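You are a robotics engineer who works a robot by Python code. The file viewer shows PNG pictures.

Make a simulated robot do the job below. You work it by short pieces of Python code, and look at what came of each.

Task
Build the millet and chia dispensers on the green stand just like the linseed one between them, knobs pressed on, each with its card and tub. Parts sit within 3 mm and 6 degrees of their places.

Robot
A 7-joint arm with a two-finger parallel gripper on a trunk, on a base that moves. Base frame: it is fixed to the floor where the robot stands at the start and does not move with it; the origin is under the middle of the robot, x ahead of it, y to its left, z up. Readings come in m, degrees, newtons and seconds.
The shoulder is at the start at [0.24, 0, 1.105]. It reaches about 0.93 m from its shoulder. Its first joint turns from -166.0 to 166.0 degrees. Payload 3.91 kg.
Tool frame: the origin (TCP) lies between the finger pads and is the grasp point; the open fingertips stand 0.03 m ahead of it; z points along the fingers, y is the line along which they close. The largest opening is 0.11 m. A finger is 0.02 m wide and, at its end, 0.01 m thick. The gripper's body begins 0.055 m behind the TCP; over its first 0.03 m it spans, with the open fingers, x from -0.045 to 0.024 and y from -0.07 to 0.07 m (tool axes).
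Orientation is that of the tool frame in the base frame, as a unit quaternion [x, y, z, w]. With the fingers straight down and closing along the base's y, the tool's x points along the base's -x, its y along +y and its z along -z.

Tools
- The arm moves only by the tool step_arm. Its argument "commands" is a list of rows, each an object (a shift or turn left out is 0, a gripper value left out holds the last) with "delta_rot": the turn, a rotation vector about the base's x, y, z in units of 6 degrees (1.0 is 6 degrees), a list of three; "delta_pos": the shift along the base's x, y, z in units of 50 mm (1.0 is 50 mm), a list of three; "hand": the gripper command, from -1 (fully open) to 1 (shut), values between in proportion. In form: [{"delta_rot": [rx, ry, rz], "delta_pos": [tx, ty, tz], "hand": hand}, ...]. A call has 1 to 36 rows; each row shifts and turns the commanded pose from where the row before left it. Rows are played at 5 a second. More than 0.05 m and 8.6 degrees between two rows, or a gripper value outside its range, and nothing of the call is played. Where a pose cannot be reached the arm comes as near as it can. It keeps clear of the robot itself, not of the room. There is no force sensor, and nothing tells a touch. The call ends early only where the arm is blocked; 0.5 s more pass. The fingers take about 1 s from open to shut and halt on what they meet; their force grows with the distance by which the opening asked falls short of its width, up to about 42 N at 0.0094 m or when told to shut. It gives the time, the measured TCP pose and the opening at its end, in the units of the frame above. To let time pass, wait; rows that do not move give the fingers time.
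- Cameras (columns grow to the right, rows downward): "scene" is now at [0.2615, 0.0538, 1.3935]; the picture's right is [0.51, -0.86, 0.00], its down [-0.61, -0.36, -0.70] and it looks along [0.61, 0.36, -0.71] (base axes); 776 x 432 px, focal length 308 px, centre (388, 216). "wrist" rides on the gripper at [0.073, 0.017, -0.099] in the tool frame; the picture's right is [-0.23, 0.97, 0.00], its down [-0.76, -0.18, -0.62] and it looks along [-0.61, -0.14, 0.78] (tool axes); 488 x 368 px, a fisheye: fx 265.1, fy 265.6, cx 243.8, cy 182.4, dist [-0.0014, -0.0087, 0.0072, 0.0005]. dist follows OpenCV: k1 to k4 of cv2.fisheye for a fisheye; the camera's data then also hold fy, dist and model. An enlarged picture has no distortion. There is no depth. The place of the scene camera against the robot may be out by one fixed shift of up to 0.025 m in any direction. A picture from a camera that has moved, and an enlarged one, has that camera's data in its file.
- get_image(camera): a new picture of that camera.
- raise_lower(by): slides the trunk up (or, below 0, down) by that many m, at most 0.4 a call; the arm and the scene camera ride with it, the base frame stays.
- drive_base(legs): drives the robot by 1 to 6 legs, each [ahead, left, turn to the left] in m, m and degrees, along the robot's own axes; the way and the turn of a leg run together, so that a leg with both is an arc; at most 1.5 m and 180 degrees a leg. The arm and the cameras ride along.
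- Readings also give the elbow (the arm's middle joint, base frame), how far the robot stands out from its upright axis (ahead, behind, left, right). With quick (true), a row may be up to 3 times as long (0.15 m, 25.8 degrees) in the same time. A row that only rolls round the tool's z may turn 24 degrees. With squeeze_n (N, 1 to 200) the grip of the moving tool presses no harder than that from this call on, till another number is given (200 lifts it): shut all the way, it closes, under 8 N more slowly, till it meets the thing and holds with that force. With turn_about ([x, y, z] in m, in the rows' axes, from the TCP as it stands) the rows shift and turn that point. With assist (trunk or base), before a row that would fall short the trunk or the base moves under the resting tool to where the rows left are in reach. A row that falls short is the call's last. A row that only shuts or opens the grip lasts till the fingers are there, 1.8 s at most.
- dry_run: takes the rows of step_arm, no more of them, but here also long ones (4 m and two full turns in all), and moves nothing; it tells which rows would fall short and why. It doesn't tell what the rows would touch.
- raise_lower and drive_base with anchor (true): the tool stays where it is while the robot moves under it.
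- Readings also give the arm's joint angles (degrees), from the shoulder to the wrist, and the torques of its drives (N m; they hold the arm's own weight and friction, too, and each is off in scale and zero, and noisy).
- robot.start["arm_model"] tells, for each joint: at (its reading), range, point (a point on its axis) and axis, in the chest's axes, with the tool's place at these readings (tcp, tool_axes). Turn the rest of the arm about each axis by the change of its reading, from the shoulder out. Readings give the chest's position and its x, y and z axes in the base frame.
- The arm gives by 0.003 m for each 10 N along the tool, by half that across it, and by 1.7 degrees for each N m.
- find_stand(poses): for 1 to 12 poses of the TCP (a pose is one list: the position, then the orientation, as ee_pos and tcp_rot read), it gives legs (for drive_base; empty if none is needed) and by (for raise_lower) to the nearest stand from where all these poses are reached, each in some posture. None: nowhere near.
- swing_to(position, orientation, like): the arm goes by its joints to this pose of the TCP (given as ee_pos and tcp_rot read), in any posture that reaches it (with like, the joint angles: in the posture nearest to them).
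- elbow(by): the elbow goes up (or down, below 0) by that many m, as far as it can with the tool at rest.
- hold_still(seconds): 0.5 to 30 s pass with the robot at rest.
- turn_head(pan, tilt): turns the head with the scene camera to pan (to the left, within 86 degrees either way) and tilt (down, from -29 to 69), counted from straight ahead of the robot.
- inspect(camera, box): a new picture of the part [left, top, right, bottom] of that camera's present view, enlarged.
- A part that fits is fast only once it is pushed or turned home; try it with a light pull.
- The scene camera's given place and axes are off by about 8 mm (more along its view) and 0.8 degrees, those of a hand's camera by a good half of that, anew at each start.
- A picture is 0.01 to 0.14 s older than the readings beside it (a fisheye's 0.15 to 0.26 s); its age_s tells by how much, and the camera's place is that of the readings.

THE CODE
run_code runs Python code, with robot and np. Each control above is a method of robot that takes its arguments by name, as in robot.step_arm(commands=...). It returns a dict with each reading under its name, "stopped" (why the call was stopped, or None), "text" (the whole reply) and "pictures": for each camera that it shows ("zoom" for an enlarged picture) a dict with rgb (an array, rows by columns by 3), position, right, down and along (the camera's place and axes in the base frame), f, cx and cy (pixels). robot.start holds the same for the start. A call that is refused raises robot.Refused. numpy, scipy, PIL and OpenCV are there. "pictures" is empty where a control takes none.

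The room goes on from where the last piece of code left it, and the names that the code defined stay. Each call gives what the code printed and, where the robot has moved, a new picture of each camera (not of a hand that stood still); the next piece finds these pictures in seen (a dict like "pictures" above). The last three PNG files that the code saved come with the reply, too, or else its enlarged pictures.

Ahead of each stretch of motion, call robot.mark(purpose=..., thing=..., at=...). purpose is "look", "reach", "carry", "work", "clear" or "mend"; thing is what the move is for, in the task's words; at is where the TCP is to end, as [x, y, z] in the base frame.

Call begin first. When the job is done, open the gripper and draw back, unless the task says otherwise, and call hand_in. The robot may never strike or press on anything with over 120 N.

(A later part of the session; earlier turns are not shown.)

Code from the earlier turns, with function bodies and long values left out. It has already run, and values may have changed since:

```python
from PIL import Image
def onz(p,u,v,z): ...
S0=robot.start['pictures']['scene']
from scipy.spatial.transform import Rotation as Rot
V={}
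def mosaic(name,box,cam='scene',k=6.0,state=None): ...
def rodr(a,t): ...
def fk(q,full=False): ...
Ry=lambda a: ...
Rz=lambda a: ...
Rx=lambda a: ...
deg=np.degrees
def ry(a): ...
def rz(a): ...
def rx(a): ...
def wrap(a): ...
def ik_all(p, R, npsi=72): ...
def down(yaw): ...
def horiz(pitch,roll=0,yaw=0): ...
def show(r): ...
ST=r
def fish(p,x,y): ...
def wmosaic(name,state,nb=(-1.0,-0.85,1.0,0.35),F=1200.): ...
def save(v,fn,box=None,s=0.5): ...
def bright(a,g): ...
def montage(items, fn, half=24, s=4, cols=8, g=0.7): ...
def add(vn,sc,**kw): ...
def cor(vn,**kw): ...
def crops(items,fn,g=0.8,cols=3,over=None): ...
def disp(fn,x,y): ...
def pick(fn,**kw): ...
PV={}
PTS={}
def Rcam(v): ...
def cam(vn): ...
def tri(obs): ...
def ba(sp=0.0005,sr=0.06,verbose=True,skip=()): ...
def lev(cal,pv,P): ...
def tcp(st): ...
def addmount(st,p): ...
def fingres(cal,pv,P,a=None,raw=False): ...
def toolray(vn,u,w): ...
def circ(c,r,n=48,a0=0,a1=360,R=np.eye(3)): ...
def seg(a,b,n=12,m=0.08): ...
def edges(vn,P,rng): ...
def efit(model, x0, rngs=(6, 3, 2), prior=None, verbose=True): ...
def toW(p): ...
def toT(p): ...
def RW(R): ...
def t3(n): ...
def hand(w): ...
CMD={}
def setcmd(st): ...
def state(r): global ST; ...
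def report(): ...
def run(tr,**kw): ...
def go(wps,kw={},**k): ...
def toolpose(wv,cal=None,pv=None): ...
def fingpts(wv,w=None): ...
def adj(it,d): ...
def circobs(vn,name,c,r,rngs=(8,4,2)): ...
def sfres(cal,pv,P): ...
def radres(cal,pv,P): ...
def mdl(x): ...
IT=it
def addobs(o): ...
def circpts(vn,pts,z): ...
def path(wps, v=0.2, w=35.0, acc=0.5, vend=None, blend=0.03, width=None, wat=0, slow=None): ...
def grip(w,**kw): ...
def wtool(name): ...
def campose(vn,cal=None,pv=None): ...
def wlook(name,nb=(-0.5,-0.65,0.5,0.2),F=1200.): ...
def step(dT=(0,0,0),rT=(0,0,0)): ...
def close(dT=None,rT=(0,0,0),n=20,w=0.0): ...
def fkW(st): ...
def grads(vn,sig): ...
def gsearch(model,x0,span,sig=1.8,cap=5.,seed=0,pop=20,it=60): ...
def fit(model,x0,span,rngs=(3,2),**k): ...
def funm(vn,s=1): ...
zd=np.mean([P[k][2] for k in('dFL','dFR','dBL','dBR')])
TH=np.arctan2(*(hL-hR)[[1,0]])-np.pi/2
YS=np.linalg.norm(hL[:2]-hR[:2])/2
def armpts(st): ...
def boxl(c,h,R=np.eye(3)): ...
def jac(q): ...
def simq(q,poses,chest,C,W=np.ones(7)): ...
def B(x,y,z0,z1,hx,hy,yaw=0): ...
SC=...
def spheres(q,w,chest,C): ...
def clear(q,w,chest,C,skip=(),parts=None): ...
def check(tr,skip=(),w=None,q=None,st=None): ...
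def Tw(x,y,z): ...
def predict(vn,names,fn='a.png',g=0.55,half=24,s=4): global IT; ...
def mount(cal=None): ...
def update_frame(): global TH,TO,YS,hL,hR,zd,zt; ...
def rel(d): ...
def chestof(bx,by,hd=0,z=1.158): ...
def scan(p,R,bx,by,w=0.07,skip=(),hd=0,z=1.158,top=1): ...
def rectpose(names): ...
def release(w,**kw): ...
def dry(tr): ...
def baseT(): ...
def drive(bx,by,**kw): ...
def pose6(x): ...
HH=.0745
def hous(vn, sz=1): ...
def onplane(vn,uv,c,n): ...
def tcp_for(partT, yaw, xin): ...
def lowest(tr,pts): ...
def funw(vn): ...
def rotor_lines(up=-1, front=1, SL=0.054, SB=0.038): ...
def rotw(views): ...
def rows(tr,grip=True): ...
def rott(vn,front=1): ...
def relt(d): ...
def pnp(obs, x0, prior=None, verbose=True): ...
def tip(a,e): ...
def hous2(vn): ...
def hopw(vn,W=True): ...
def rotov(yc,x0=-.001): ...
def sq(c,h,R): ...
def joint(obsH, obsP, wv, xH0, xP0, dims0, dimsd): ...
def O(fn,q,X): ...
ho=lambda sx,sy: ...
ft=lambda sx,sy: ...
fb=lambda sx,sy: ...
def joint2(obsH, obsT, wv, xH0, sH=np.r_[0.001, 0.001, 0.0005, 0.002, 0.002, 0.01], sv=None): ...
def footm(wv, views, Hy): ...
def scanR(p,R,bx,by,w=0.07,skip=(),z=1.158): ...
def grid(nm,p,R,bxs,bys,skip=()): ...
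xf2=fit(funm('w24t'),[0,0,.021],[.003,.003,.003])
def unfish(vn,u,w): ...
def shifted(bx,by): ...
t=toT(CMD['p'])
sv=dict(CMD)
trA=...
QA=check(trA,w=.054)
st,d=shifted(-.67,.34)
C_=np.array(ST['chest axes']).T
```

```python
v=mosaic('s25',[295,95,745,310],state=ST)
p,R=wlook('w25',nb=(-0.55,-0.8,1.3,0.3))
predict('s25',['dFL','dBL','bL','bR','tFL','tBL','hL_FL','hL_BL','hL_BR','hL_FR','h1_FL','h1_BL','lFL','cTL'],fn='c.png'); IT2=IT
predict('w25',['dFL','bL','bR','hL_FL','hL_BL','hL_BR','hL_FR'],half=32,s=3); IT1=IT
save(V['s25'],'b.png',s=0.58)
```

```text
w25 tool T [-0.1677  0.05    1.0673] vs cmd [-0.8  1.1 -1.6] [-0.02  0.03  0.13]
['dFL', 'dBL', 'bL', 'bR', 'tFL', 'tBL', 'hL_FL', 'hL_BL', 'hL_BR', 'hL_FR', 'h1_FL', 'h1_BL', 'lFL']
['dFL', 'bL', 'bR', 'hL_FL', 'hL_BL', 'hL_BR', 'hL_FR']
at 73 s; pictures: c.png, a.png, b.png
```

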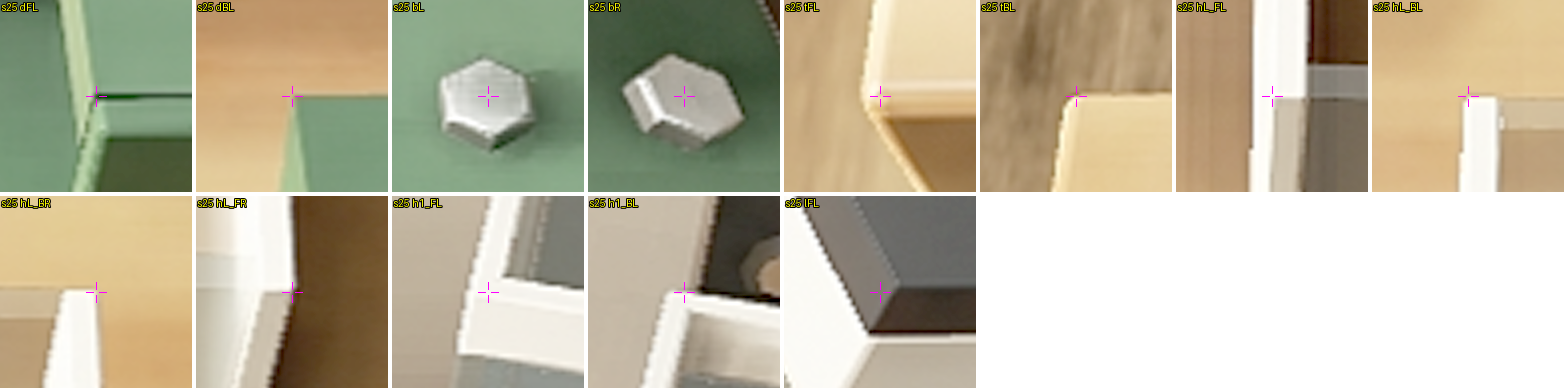

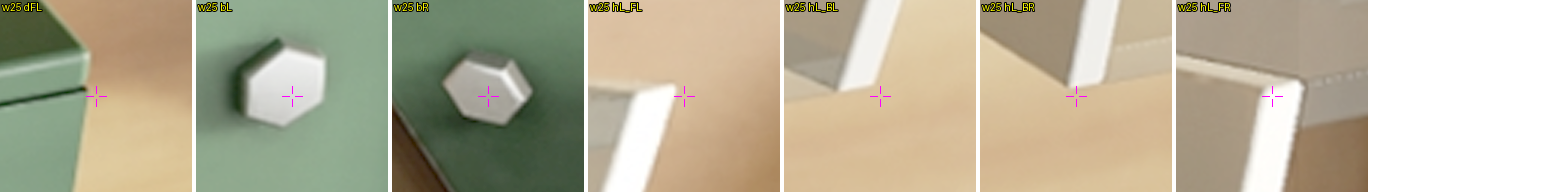

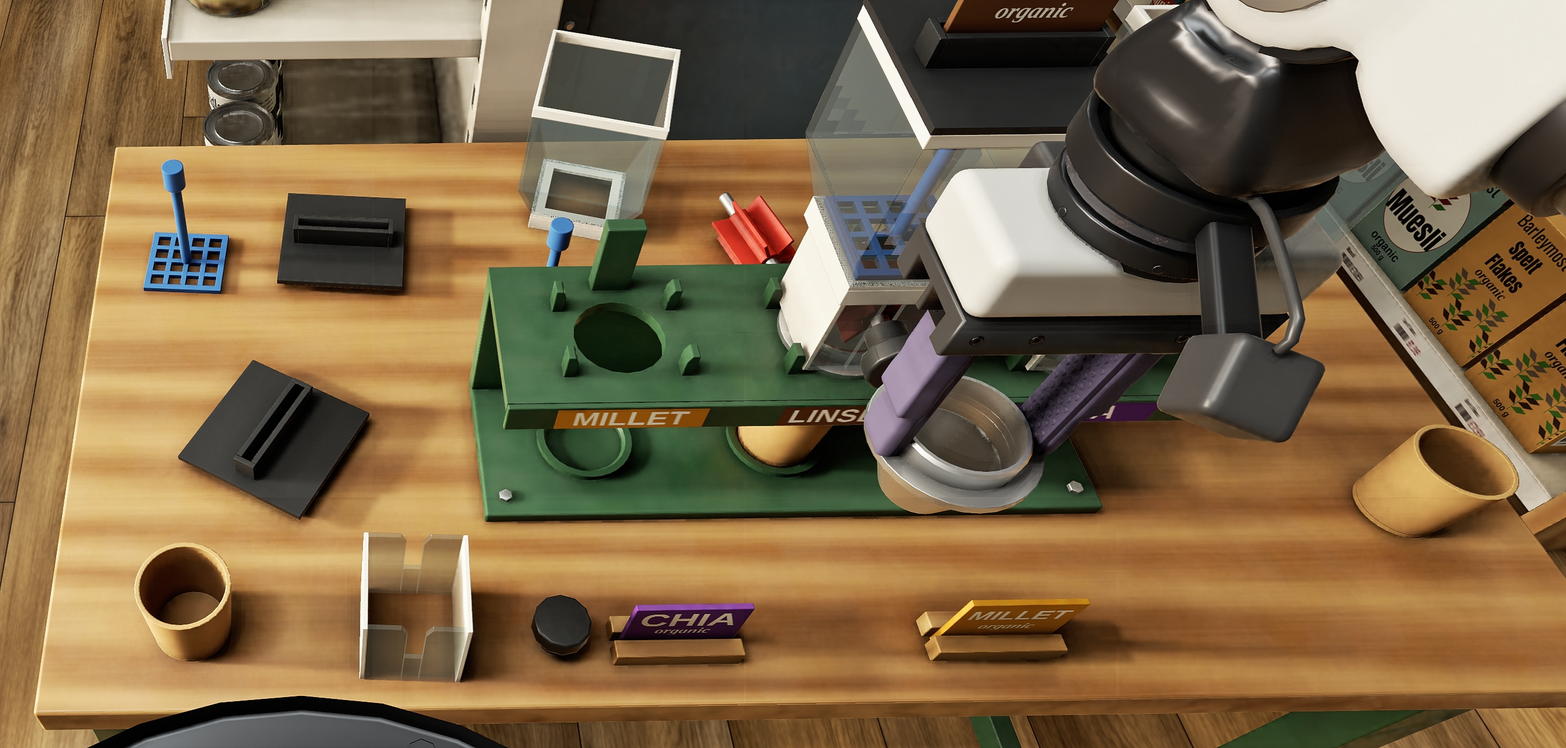

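```python
addobs(adj(IT2,[(-.5,0),(0,0),(-.3,-.5),(1,-.5),None,(-1,0),(0,0),(-.5,0),(.3,-.5),(.5,0),(-4,-.3),(-3.5,0),(4,-1)]))
addobs(adj(IT1,[(-3,-2.5),(-1.5,-3.5),(-2.5,-1),(-2.5,-4),(-1.5,-4),(-1.5,-3),(-3,-3)]))
PV.pop('w19',None);PV.pop('s19',None)
ba(sp=0.0007,sr=0.07); update_frame()
for n in('lFL','lFR','lBR','cTL','cTR','gR_FL','gR_FR','gR_BL','gR_BR','pR_FL','pR_FR'): print(n,toT(PTS[n]).round(4),end='; ')
trB=path([(Tw(-.085,YS+.005,1.035),RW(down(0))),(Tw(-.006,YS+.002,1.014),None),(Tw(-.002,YS,.982),None)],v=0.18,blend=0.02,slow=(.005,.04))
if dry(trB): r=run(trB)
```

```text
cost 56.34151190096454 dof 368
scene [ 4.6  8.2 -5.7] [-0.01 -0.34 -0.32] sd [2.2 3.5 4.3] [0.07 0.07 0.07]
wrist [ 5.4 -2.8 -1.1] [-0.34 -0.22 -0.17] sd [0.2 0.2 0.6] [0.08 0.07 0.07]
shift [ -6.3   0.9 -11.6] [1.6 2.2 5.3] pt sd [0.65 0.46 0.79]
s0 49 rms 0.64 [ 0.3 -0.3  0.2] [ 0.02 -0.01 -0.01] []
s1 50 rms 0.64 [-0.2  0.1  0.1] [ 0. -0.  0.] []
s2 14 rms 0.21 [-0.1  0.1 -0. ] [-0.    0.    0.01] []
s25 12 rms 0.43 [-0.  -0.  -0.2] [-0.    0.   -0.03] []
s3 15 rms 0.22 [-0.   0.  -0.1] [-0.01  0.01  0.02] []
s8 27 rms 0.37 [-0.   0.1  0. ] [-0.    0.01  0.01] []
w1 28 rms 0.78 [ 0.1 -0.2 -0.8] [ 0.03  0.06 -0.03] []
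w2 1 rms 0.44 [ 0.7  0.1 -0.7] [-0.01 -0.02 -0.01] []
w25 7 rms 0.52 [0.1 0.2 0.1] [ 0.03 -0.02 -0.01] []
w3 1 rms 0.06 [-0.4  0.1 -0.3] [ 0.    0.01 -0.01] []
w6 12 rms 0.82 [-0.9 -0.2  0.6] [-0.06 -0.02 -0.01] []
w8 11 rms 0.43 [0.4 0.1 1.2] [ 0.02 -0.02  0.01] []
deck 0.9031 table 0.7786 13.19 [0.7527 0.2544 0.    ] 0.135 [0.7835 0.1229 0.028 ]
lFL [-0.0495  0.0495  1.105 ]; lFR [-0.0489 -0.0492  1.1046]; lBR [ 0.0499 -0.0491  1.1044]; cTL [0.0023 0.0354 1.1597]; cTR [ 0.0016 -0.0346  1.1602]; gR_FL [-0.0267 -0.0984  0.922 ]; gR_FR [-0.0261 -0.1717  0.921 ]; gR_BL [ 0.0257 -0.0983  0.9214]; gR_BR [ 0.0258 -0.1718  0.9211]; pR_FL [ 0.0385 -0.1233  0.9562]; pR_FR [ 0.0389 -0.1467  0.9558]; ['every row is in reach']
t 75.1 stop None T [-0.0019  0.1369  0.982 ] err mm [0.1 1.8 0. ] deg [-0.1   0.13  0.25] w 0.0534 
 q [78.1, 97.9, -91.0, 110.2, 97.0, -86.5, 30.3] tau [-0.77, 14.32, 9.12, -1.14, -0.12, 0.03, -0.05] elbowT [-0.331 -0.018  1.207] chest z 1.1567
at 75 s; pictures: scene, wrist
```

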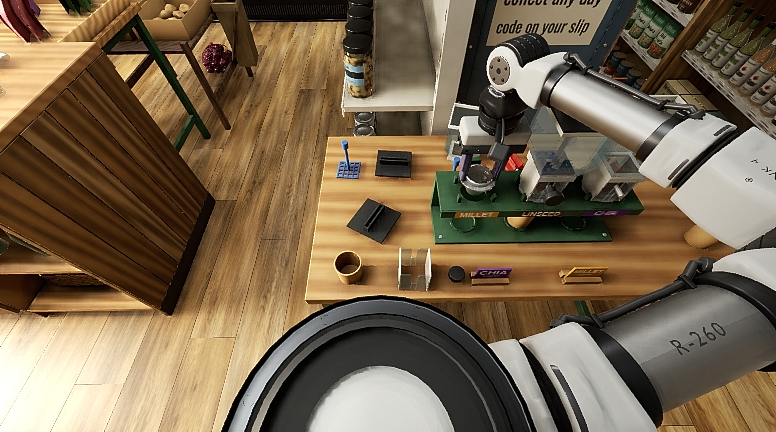

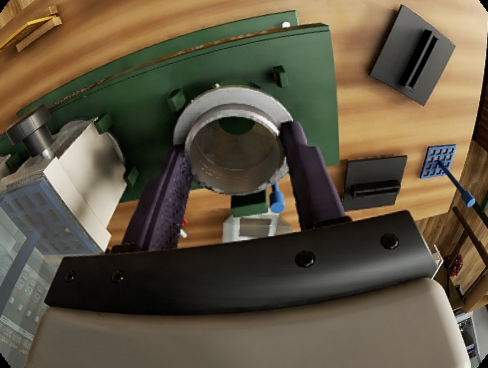

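```python
p,R=wlook('w26',nb=(-1.1,-0.8,1.2,0.3))
xf2=fit(funm('w26t'),xf2,[.002,.002,.002]); print('funnel top',toT(p+R@xf2).round(4))
def standm(vn,yc,back=True):
    # the stand's edges near one place, shifted by x (T axes)
    def m(x):
        L=[circ([0,yc,zd],.028,a0=152,a1=208,n=14),seg([-.0505,yc-.07,zd],[-.0505,yc+.07,zd],20)]
        for s in(1,-1):
            for y in(.0348,.0385): L.append(seg([-.0315,yc+s*y,.9215],[-.0215,yc+s*y,.9215],6))
            for xx in(-.0315,-.0215): L.append(seg([xx,yc+s*.0348,.9215],[xx,yc+s*.0385,.9215],3,.2))
        if back: L+=[seg([.0478,yc-.0118,.9565],[.0478,yc+.0118,.9565],8)]+[seg([.0388,yc+s*.0118,.9565],[.0478,yc+s*.0118,.9565],5) for s in(1,-1)]
        return [(vn,toW(l+x[:3])) for l in L]
    return m
print(efit(standm('w6',-YS),[0,0,0],prior=[.001]*3))
xs=fit(standm('w26',YS),[0,0,0],[.003,.003,.002])
crops([('w26',1330,760,480,1.25)],'a.png',g=.55,over=[L for _,L in standm('w26',YS)(xs)])
save(V['w26'],'b.png',s=0.55)
```

```text
w26 tool T [-0.0013  0.1362  0.9826] vs cmd [0.7 1.2 0.6] [-0.13  0.09  0.18]
score 0.83 {'w26t': (0.4, 0.7)} [-0.0003  0.0001  0.0202]
funnel top [-0.0011  0.1363  0.9625]
{'w6': (1.63, 0.49)} [ 0.0006  0.0002 -0.0005]
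[ 0.00061501  0.00020836 -0.00053433]
score 0.88 {'w26': (0.69, 0.52)} [0.0013 0.     0.0007]
at 75 s; pictures: a.png, b.png
```

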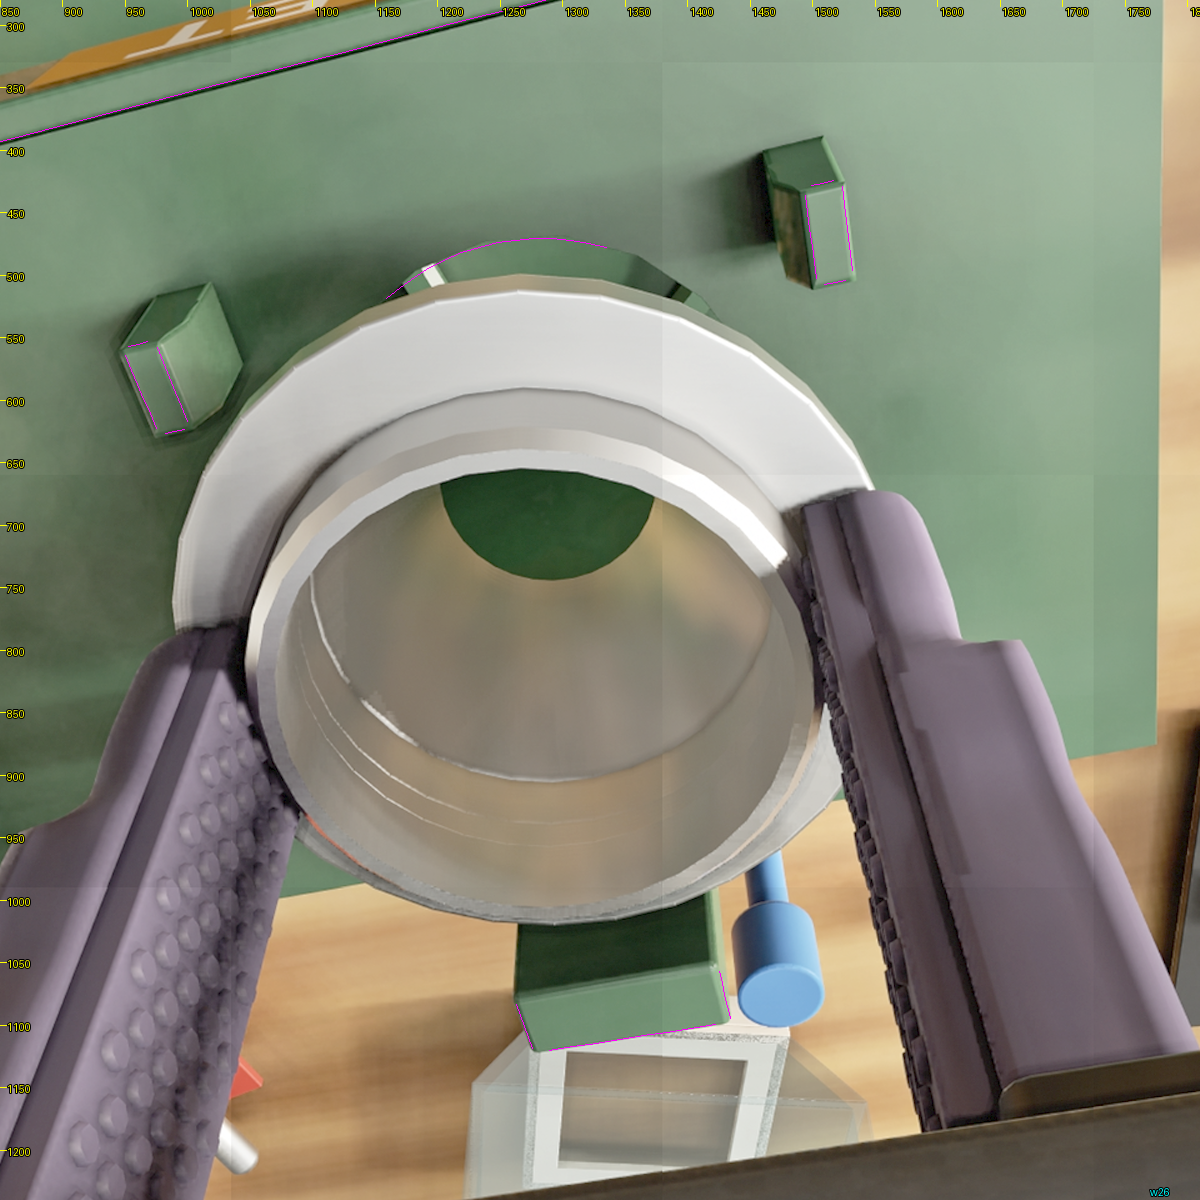

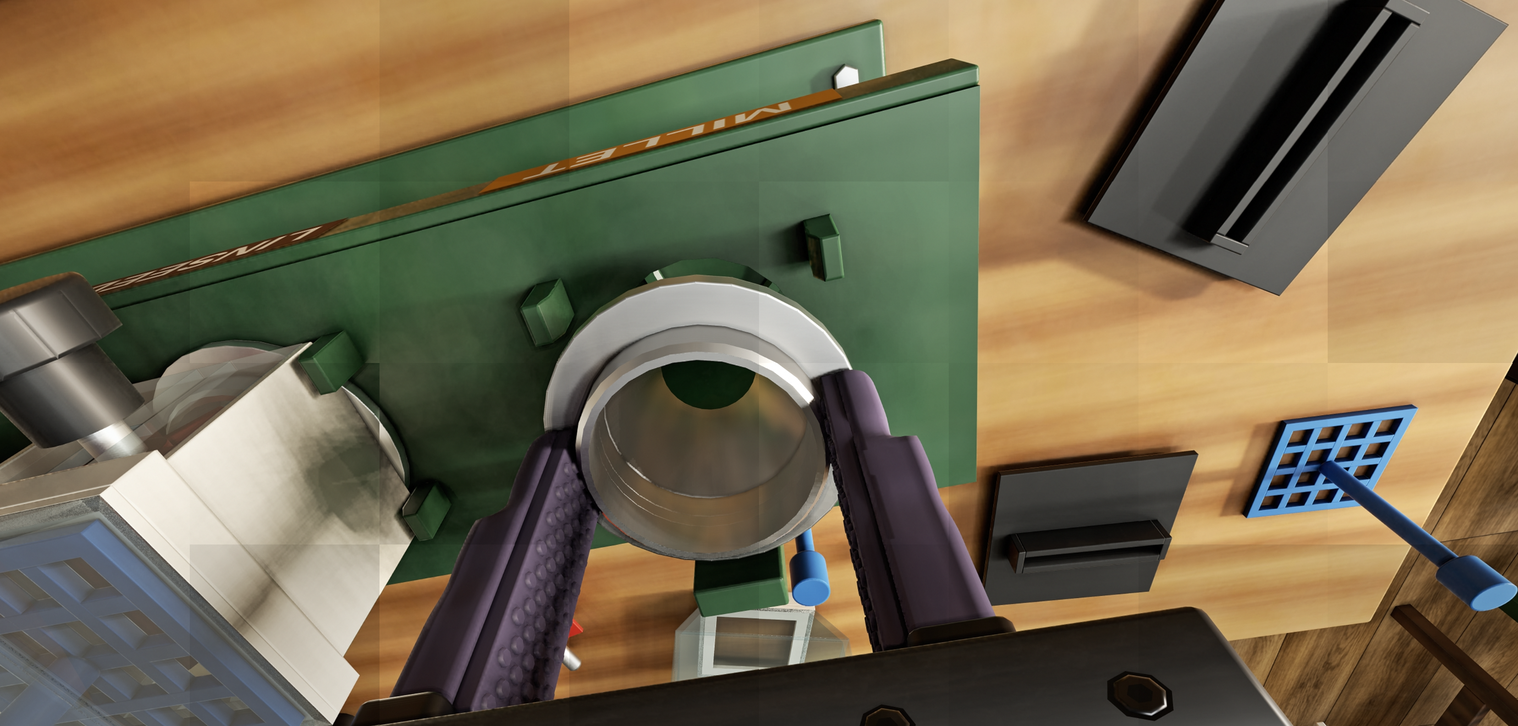

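```python
r=go([(rel([.0021,-.0013,-.012]),None),(rel([.0021,-.0013,-.0440]),None)],v=0.08,acc=0.3,blend=0.008,slow=(0.012,0.02))
p,R=wlook('w27',nb=(-0.45,-0.7,0.45,0.15))
x=fit(funm('w27t'),xf2,[.002,.002,.002]); print('funnel top',toT(p+R@x).round(4))
xs=fit(standm('w27',YS,False),[0,0,0],[.003,.003,.002])
crops([('w27',540,500,480,1.1)],'a.png',g=.55,over=[L for _,L in standm('w27',YS,False)(xs)]+[(circ(Tw(*(xs+[0,YS,zd+.003])),.0357),(0,255,255))])
```

```text
t 76.8 stop None T [0.0004 0.135  0.9385] err mm [0.3 1.2 0.5] deg [-0.1   0.13  0.25] w 0.0534 
 q [77.7, 94.9, -95.5, 110.1, 92.7, -83.3, 30.6] tau [-0.86, 13.75, 8.98, -0.47, -0.04, 0.1, -0.02] elbowT [-0.324 -0.019  1.186] chest z 1.1584
w27 tool T [-0.0007  0.1353  0.9391] vs cmd [-0.8  1.6  1.1] [-0.11  0.07  0.16]
score 0.83 {'w27t': (0.4, 0.75)} [-0.0002  0.0001  0.02  ]
funnel top [-0.0005  0.1354  0.9191]
score 0.78 {'w27': (0.44, 0.59)} [ 0.0013  0.001  -0.0009]
at 77 s; pictures: scene, wrist, a.png
```

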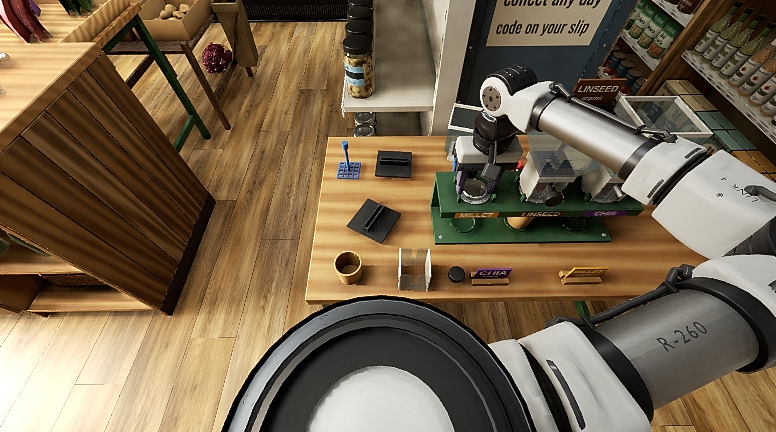

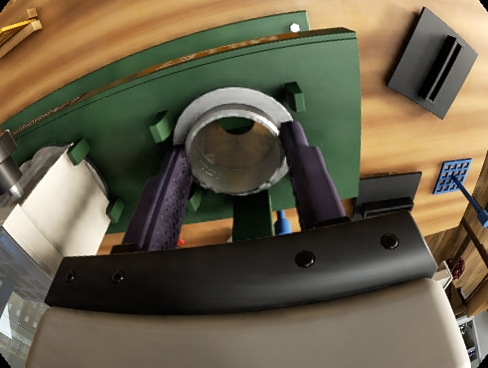

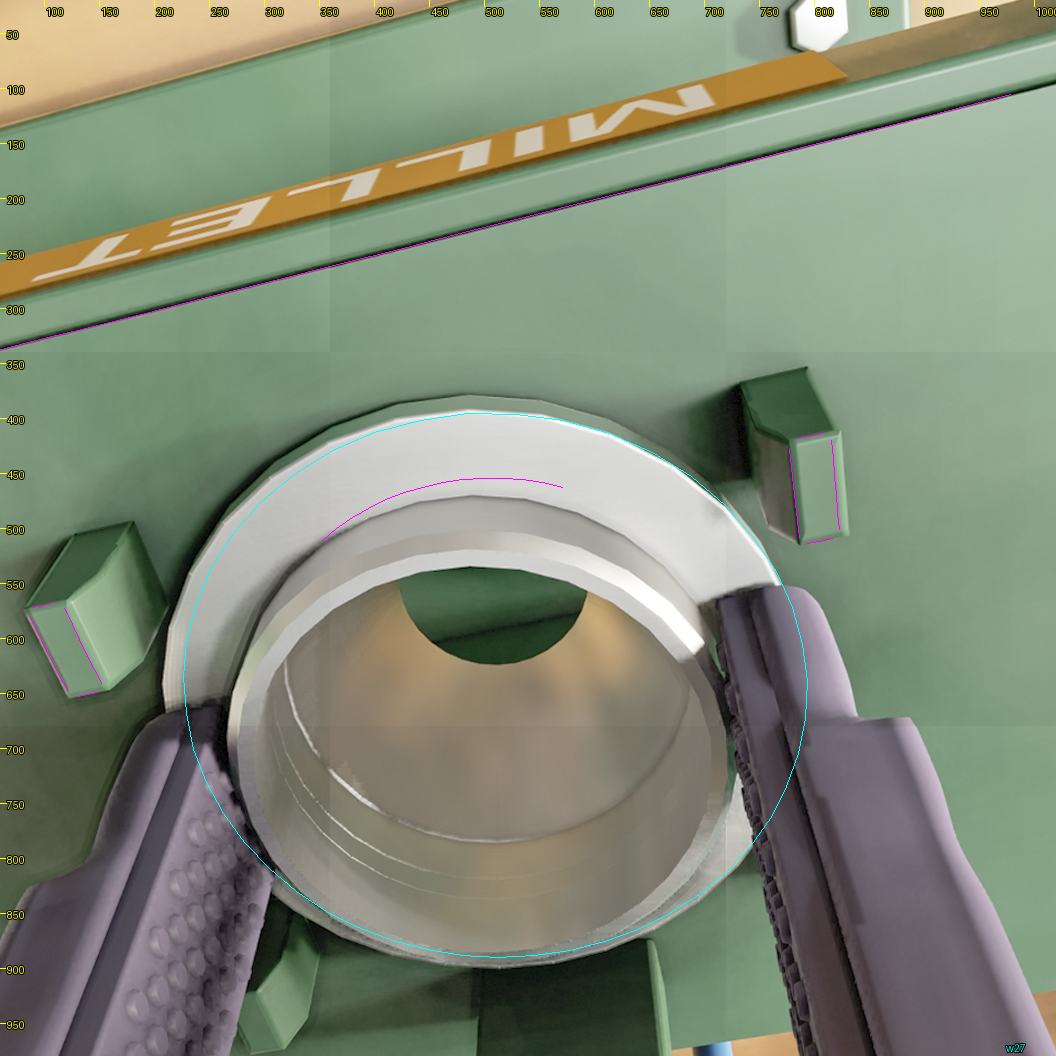

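```python
def setdown(dT,w,rT=(0,0,0)):
    s=step(dT,rT); rs=rows([s],False); CMD['p'],CMD['R']=s[0],s[1]
    r=robot.step_arm(commands=rs+[dict(hand=hand(w))]); state(r); CMD['w']=w; report(); return r
cL,yL,a,b=rectpose(['hL_FL','hL_FR','hL_BR','hL_BL']); print(cL,yL,a,b)
robot.mark(purpose='clear',thing='funnel',at=list(rel([0,0,.04])))
setdown((.0012,.0004,-.0024),.086)
t=toT(CMD['p'])
tr=path([(Tw(t[0],t[1],.985),None),(Tw(-.09,.22,.985),None),(Tw(cL[0]+.003,cL[1]-.003,.945),RW(down(yL))),(Tw(cL[0],cL[1],cL[2]+.055),None)],v=0.18,w=40,blend=0.02,slow=(.005,.05))
Q=check(tr); print(lowest(tr,[[0,0,.03]])[:6])
robot.mark(purpose='reach',thing='housing',at=list(Tw(cL[0],cL[1],cL[2]+.008)))
if dry(tr): r=run(tr)
```

```text
[-0.14030598  0.26598006  0.85290632] -2.840799149113667 0.062433553877450955 0.062260319348203384
t 77.7 stop None T [0.0012 0.1337 0.9351] err mm [-0.1 -0.5 -0.5] deg [0.01 0.11 0.25] w 0.0866 
 q [77.5, 94.6, -95.7, 109.9, 92.4, -83.1, 30.6] tau [-1.24, 14.78, 9.4, -0.56, -0.12, 0.05, 0.02] elbowT [-0.322 -0.015  1.182] chest z 1.1582
11 rows; clear {'finger': (0.011, 'finger', 'deck', 0), 'hand': (0.014, 'body', 'lin', 0), 'arm': (0.033, 'wrist', 'lin', 0)} 
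 q end [  81.   95. -101.  142.   84.  -79.   63.] limit margin [ 81.  25.  46.   5.  66.  29. 109.]
[[ 0.001  0.134  0.946  0.916]
 [ 0.     0.135  0.972  0.942]
 [-0.015  0.149  0.985  0.955]
 [-0.039  0.172  0.985  0.955]
 [-0.064  0.195  0.985  0.955]
 [-0.088  0.218  0.983  0.953]]
['every row is in reach']
t 80.5 stop None T [-0.1409  0.2679  0.9072] err mm [-0.6  1.9 -0.7] deg [-0.23  0.03  0.21] w 0.0866 
 q [80.7, 95.4, -100.9, 142.6, 84.5, -79.2, 63.3] tau [-1.02, 11.24, 6.9, 0.23, -0.02, 0.1, -0.07] elbowT [-0.343 -0.026  1.183] chest z 1.1564
at 81 s; pictures: scene, wrist
```

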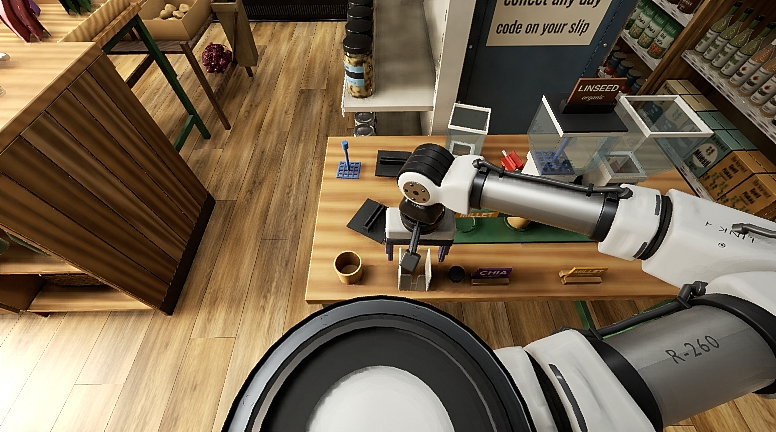

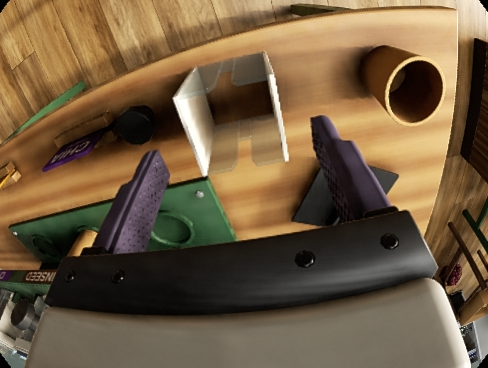

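```python
p,R=wlook('w28',nb=(-1.15,-0.8,1.2,0.35))
x=fit(hous('w28t'),np.r_[(toW(cL)-p)@R,0,0,0],[.003,.003,.003,.01,.01,.02]); print(deg(x[3:]))
assert np.abs(x[:2]).max()<.004
r=go([(relt([x[0],x[1],x[2]-.007]),None)],v=0.09,acc=0.3,slow=(0.005,0.04))
r=close(n=22)
p,R=wlook('w29',nb=(-0.5,-0.6,0.45,0.22))
xh=fit(hous('w29t'),[0,0,.006,0,0,0],[.003,.002,.004,.02,.02,.02]); print(deg(xh[3:]))
save(V['w28'],'b.png',s=0.55)
crops([('w29t',570,490,490,.8)],'a.png',over=[L for _,L in hous('w29t')(xh)])
```

```text
w28 tool T [-0.1408  0.2683  0.9081] vs cmd [-0.5  2.3  0.2] [-0.11  0.01  0.21]
score 0.88 {'w28t': (0.57, 0.58)} [-0.0006 -0.0013  0.053  -0.0004  0.003   0.0018]
[-0.02364317  0.17141388  0.10040834]
t 81.7 stop None T [-0.1387  0.2646  0.8595] err mm [ 1.1  0.  -2.4] deg [-0.21  0.15  0.21] w 0.0866 
 q [79.4, 92.4, -108.9, 140.4, 76.7, -76.3, 63.6] tau [-1.47, 11.12, 7.34, 1.29, -0.03, 0.11, -0.02] elbowT [-0.338 -0.02   1.16 ] chest z 1.1555
t 83.3 stop None T [-0.1386  0.2647  0.8594] err mm [ 1.2  0.1 -2.5] deg [-0.21  0.15  0.21] w 0.0619 
 q [79.4, 92.4, -108.9, 140.4, 76.7, -76.3, 63.6] tau [-1.22, 10.95, 7.14, 1.33, -0.04, 0.09, 0.01] elbowT [-0.335 -0.019  1.161] chest z 1.1555
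w29 tool T [-0.14    0.265   0.8611] vs cmd [-0.3  0.4 -0.7] [-0.03  0.14  0.17]
score 0.87 {'w29t': (0.69, 0.53)} [ 0.0003  0.0001  0.0064  0.0022  0.0029 -0.0012]
[ 0.12755738  0.16664334 -0.07146208]
at 83 s; pictures: scene, wrist, b.png, a.png
```

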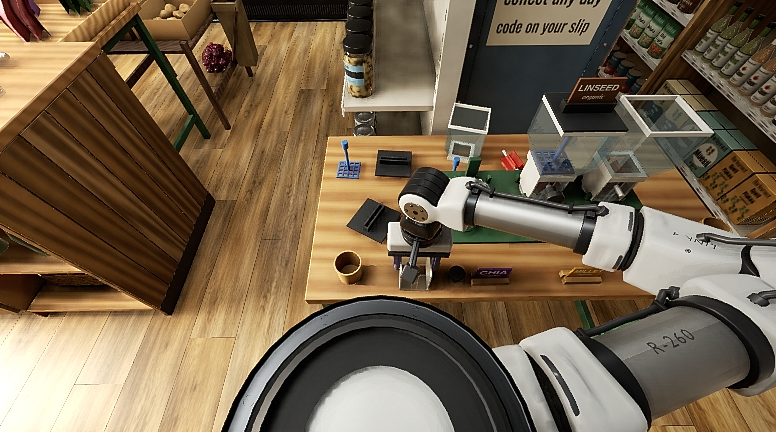

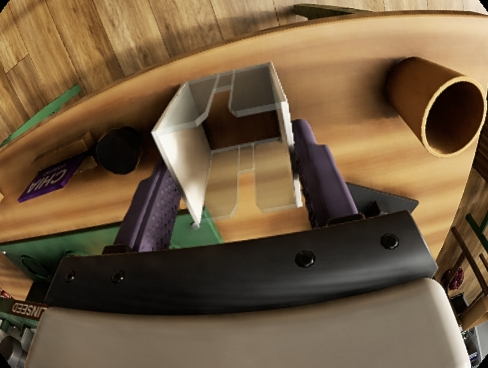

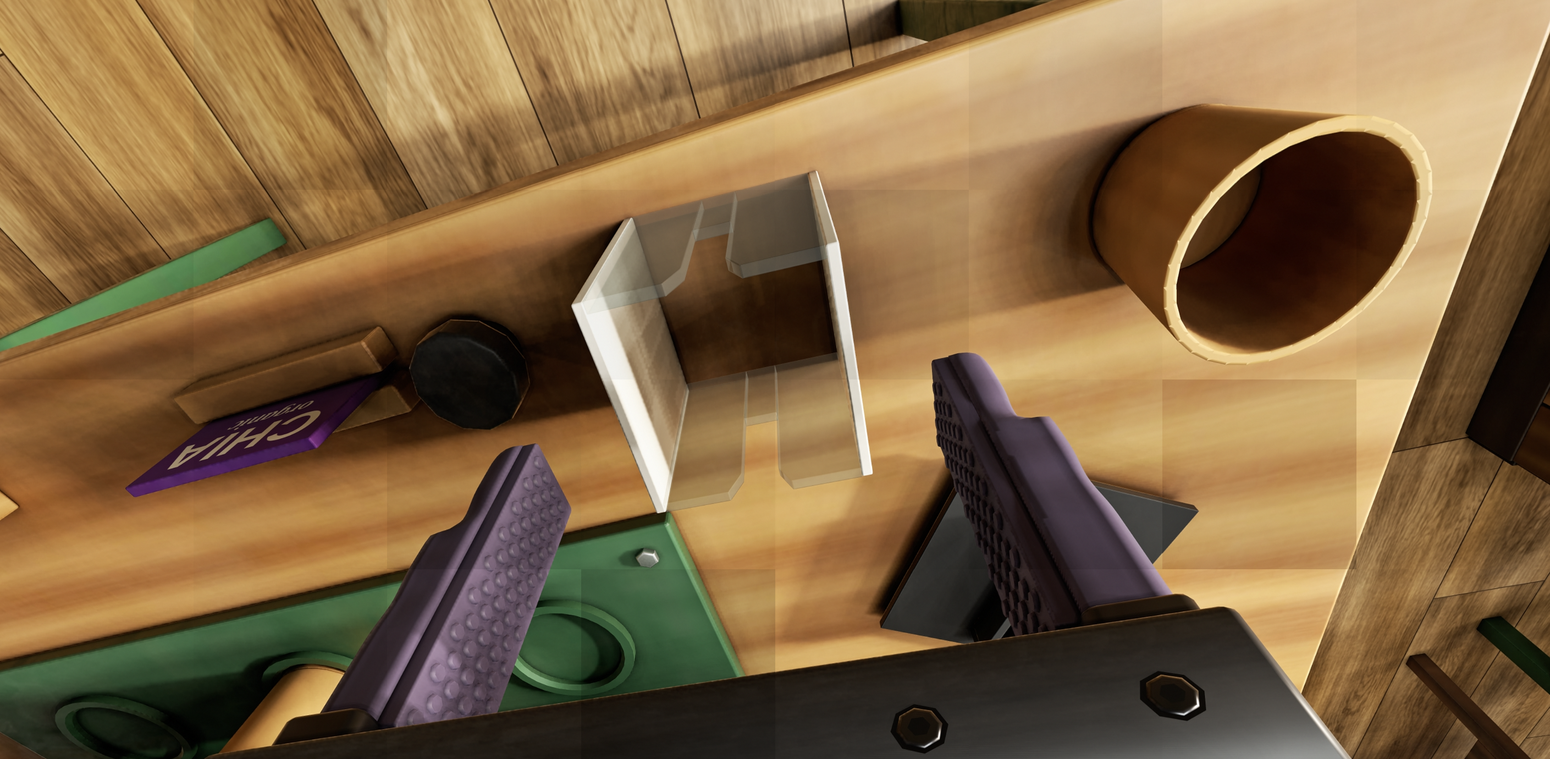

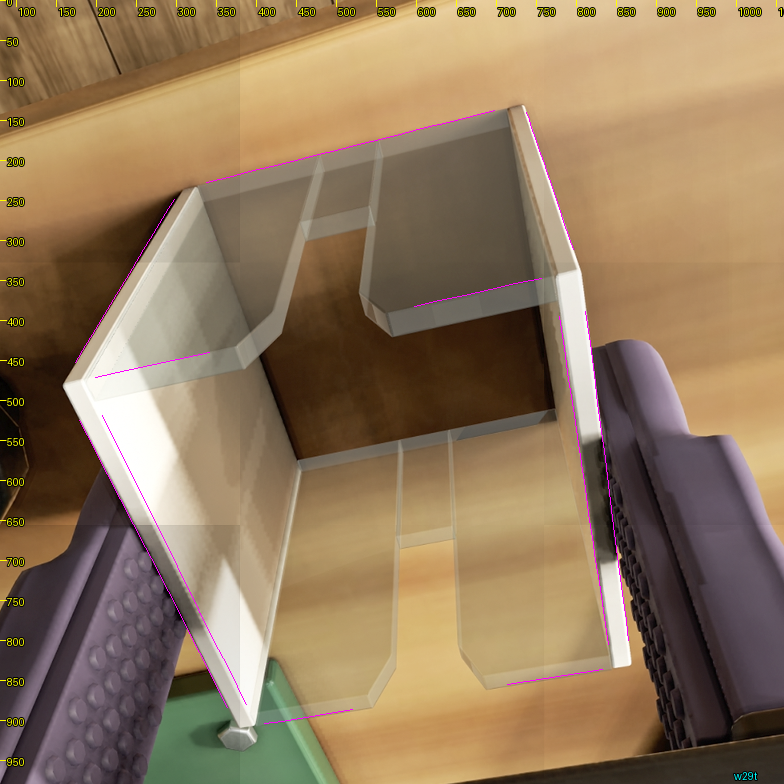

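```python
SC.pop('houL'); zHtop=zd+.003+HH
pg,Rg=tcp_for([0,YS,zHtop],0,np.r_[xh[:3],0,0,0]); g=toT(pg); t=toT(CMD['p'])
tr=path([(Tw(t[0],t[1],.96),None),(Tw(t[0]+.025,t[1]-.015,1.028),None),(Tw(-.03,YS+.02,1.032),Rg),(Tw(g[0]-.002,g[1],1.025),None),(pg+rz(TH)@[0,0,.027],None)],v=0.2,w=40,blend=0.02,slow=(.005,.04))
Q=check(tr); print(lowest(tr,[[0,0,.081]]))
robot.mark(purpose='carry',thing='housing',at=list(pg))
if dry(tr):
    r=run(tr)
    p,R=wlook('w30',nb=(-0.5,-0.65,0.45,0.22))
    xh=fit(hous('w30t'),xh,[.001,.001,.001,.01,.01,.01])
    xf=fit(funw('w30'),[0,YS,zd+.0135],[.003,.003,.003])
    c,Ri=pose6(xh); print('housing bottom T',toT(p+R@(c+Ri@[0,0,HH])).round(4),'top',toT(p+R@c).round(4),'rot',deg(Rot.from_matrix(R@Ri@RW(down(0)).T).as_rotvec()@rz(TH)).round(2))
    crops([('w30',590,440,330,1.5)],'a.png',g=.6,over=[L for _,L in funw('w30')(xf)]+[(L,(255,255,0)) for _,L in standm('w30',YS)(np.zeros(3))])
```

```text
12 rows; clear {'finger': (0.039, 'finger', 'lin', 10), 'hand': (0.015, 'body', 'lin', 10), 'arm': (0.054, 'wrist', 'linC', 11)} 
 q end [ 78. 100. -87. 109. 100. -89.  30.] limit margin [ 81.  21.  40.   4.  59.  25. 108.]
[[-0.14   0.265  0.873  0.792]
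 [-0.14   0.265  0.902  0.821]
 [-0.14   0.265  0.94   0.859]
 [-0.134  0.261  0.977  0.896]
 [-0.121  0.253  1.012  0.931]
 [-0.101  0.234  1.029  0.948]
 [-0.076  0.206  1.03   0.949]
 [-0.05   0.178  1.031  0.95 ]
 [-0.028  0.155  1.031  0.95 ]
 [-0.011  0.142  1.026  0.945]
 [-0.001  0.135  1.021  0.94 ]
 [ 0.     0.135  1.014  0.933]]
['every row is in reach']
t 86.2 stop None T [0.0003 0.1354 1.0139] err mm [-0.   0.5 -0.1] deg [0.01 0.11 0.03] w 0.0619 
 q [78.1, 99.2, -87.5, 109.2, 99.5, -89.4, 30.0] tau [-1.35, 14.26, 9.58, -1.75, -0.07, 0.05, -0.01] elbowT [-0.328 -0.013  1.216] chest z 1.1574
w30 tool T [0.0005 0.1361 1.0131] vs cmd [ 0.2  1.1 -0.9] [0.02 0.03 0.07]
score 0.89 {'w30t': (0.88, 0.51)} [ 0.0003  0.0001  0.0063  0.0005  0.0004 -0.002 ]
score 0.85 {'w30': (0.25, 0.85)} [0.0001 0.1351 0.9183]
housing bottom T [0.0001 0.1362 0.9323] top [0.0002 0.1362 1.0068] rot [-0.01  0.05  0.18]
at 86 s; pictures: scene, wrist, a.png
```

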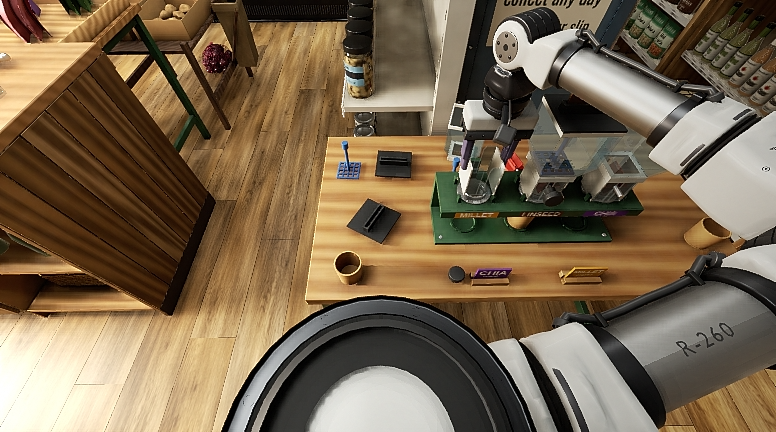

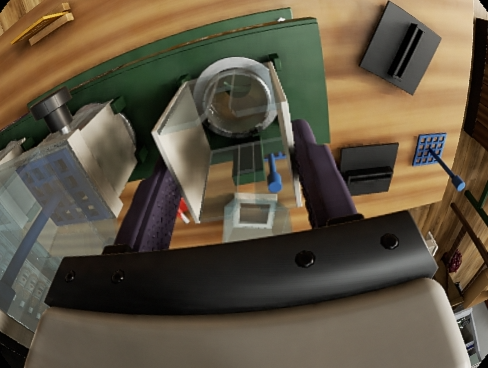

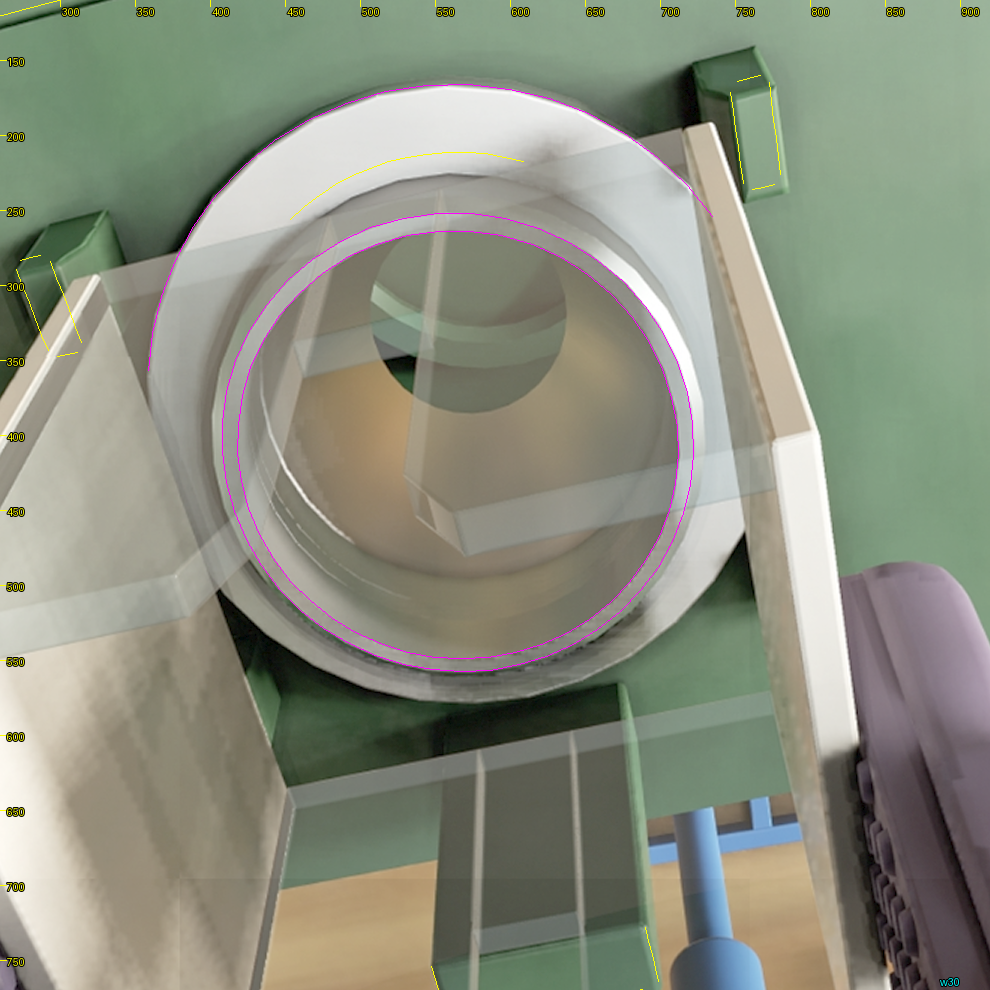

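```python
r=go([(rel([.0005,-.0009,-.007]),None),(rel([.0005,-.0009,-.0250]),None)],v=0.04,acc=0.2,blend=0.004,slow=(0.018,0.018))
p,R=wlook('w31',nb=(-0.5,-0.6,0.45,0.22))
xh2=fit(hous('w31t'),xh,[.002,.001,.003,.02,.03,.02])
xf=fit(funw('w31'),[0,YS,zd+.0135],[.003,.003,.003])
c,Ri=pose6(xh2); print('housing bottom T',toT(p+R@(c+Ri@[0,0,HH])).round(4),'top',toT(p+R@c).round(4),'rot',deg(Rot.from_matrix(R@Ri@RW(down(0)).T).as_rotvec()@rz(TH)).round(2))
crops([('w31',570,450,450,1.0)],'a.png',g=.6,over=[L for _,L in funw('w31')(xf)]+[(L,(255,255,0)) for _,L in standm('w31',YS)(np.zeros(3))])
crops([('s25',320,390,150,2.5),('w26',2500,930,280,750/560),('s25',965,400,150,2.5),('w26',1470,1040,125,3)],'b.png',cols=2)
```

```text
t 87.8 stop None T [0.0008 0.1345 0.99  ] err mm [-0.   0.4  1. ] deg [0.01 0.11 0.03] w 0.0619 
 q [78.0, 97.2, -89.6, 109.6, 96.9, -88.0, 30.2] tau [-0.49, 13.59, 8.25, -1.38, -0.32, 0.17, -0.03] elbowT [-0.329 -0.016  1.204] chest z 1.1575
w31 tool T [0.0018 0.1354 0.9896] vs cmd [1.  1.4 0.6] [-0.03  0.01  0.09]
score 0.91 {'w31t': (9.0, 0.45)} [0.0005 0.0001 0.0059 0.0028 0.0014 0.0006]
score 0.78 {'w31': (0.32, 0.74)} [0.0016 0.1359 0.9168]
housing bottom T [0.0012 0.1352 0.9092] top [0.0013 0.1355 0.9837] rot [-0.19  0.09  0.05]
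at 88 s; pictures: scene, wrist, a.png, b.png
```

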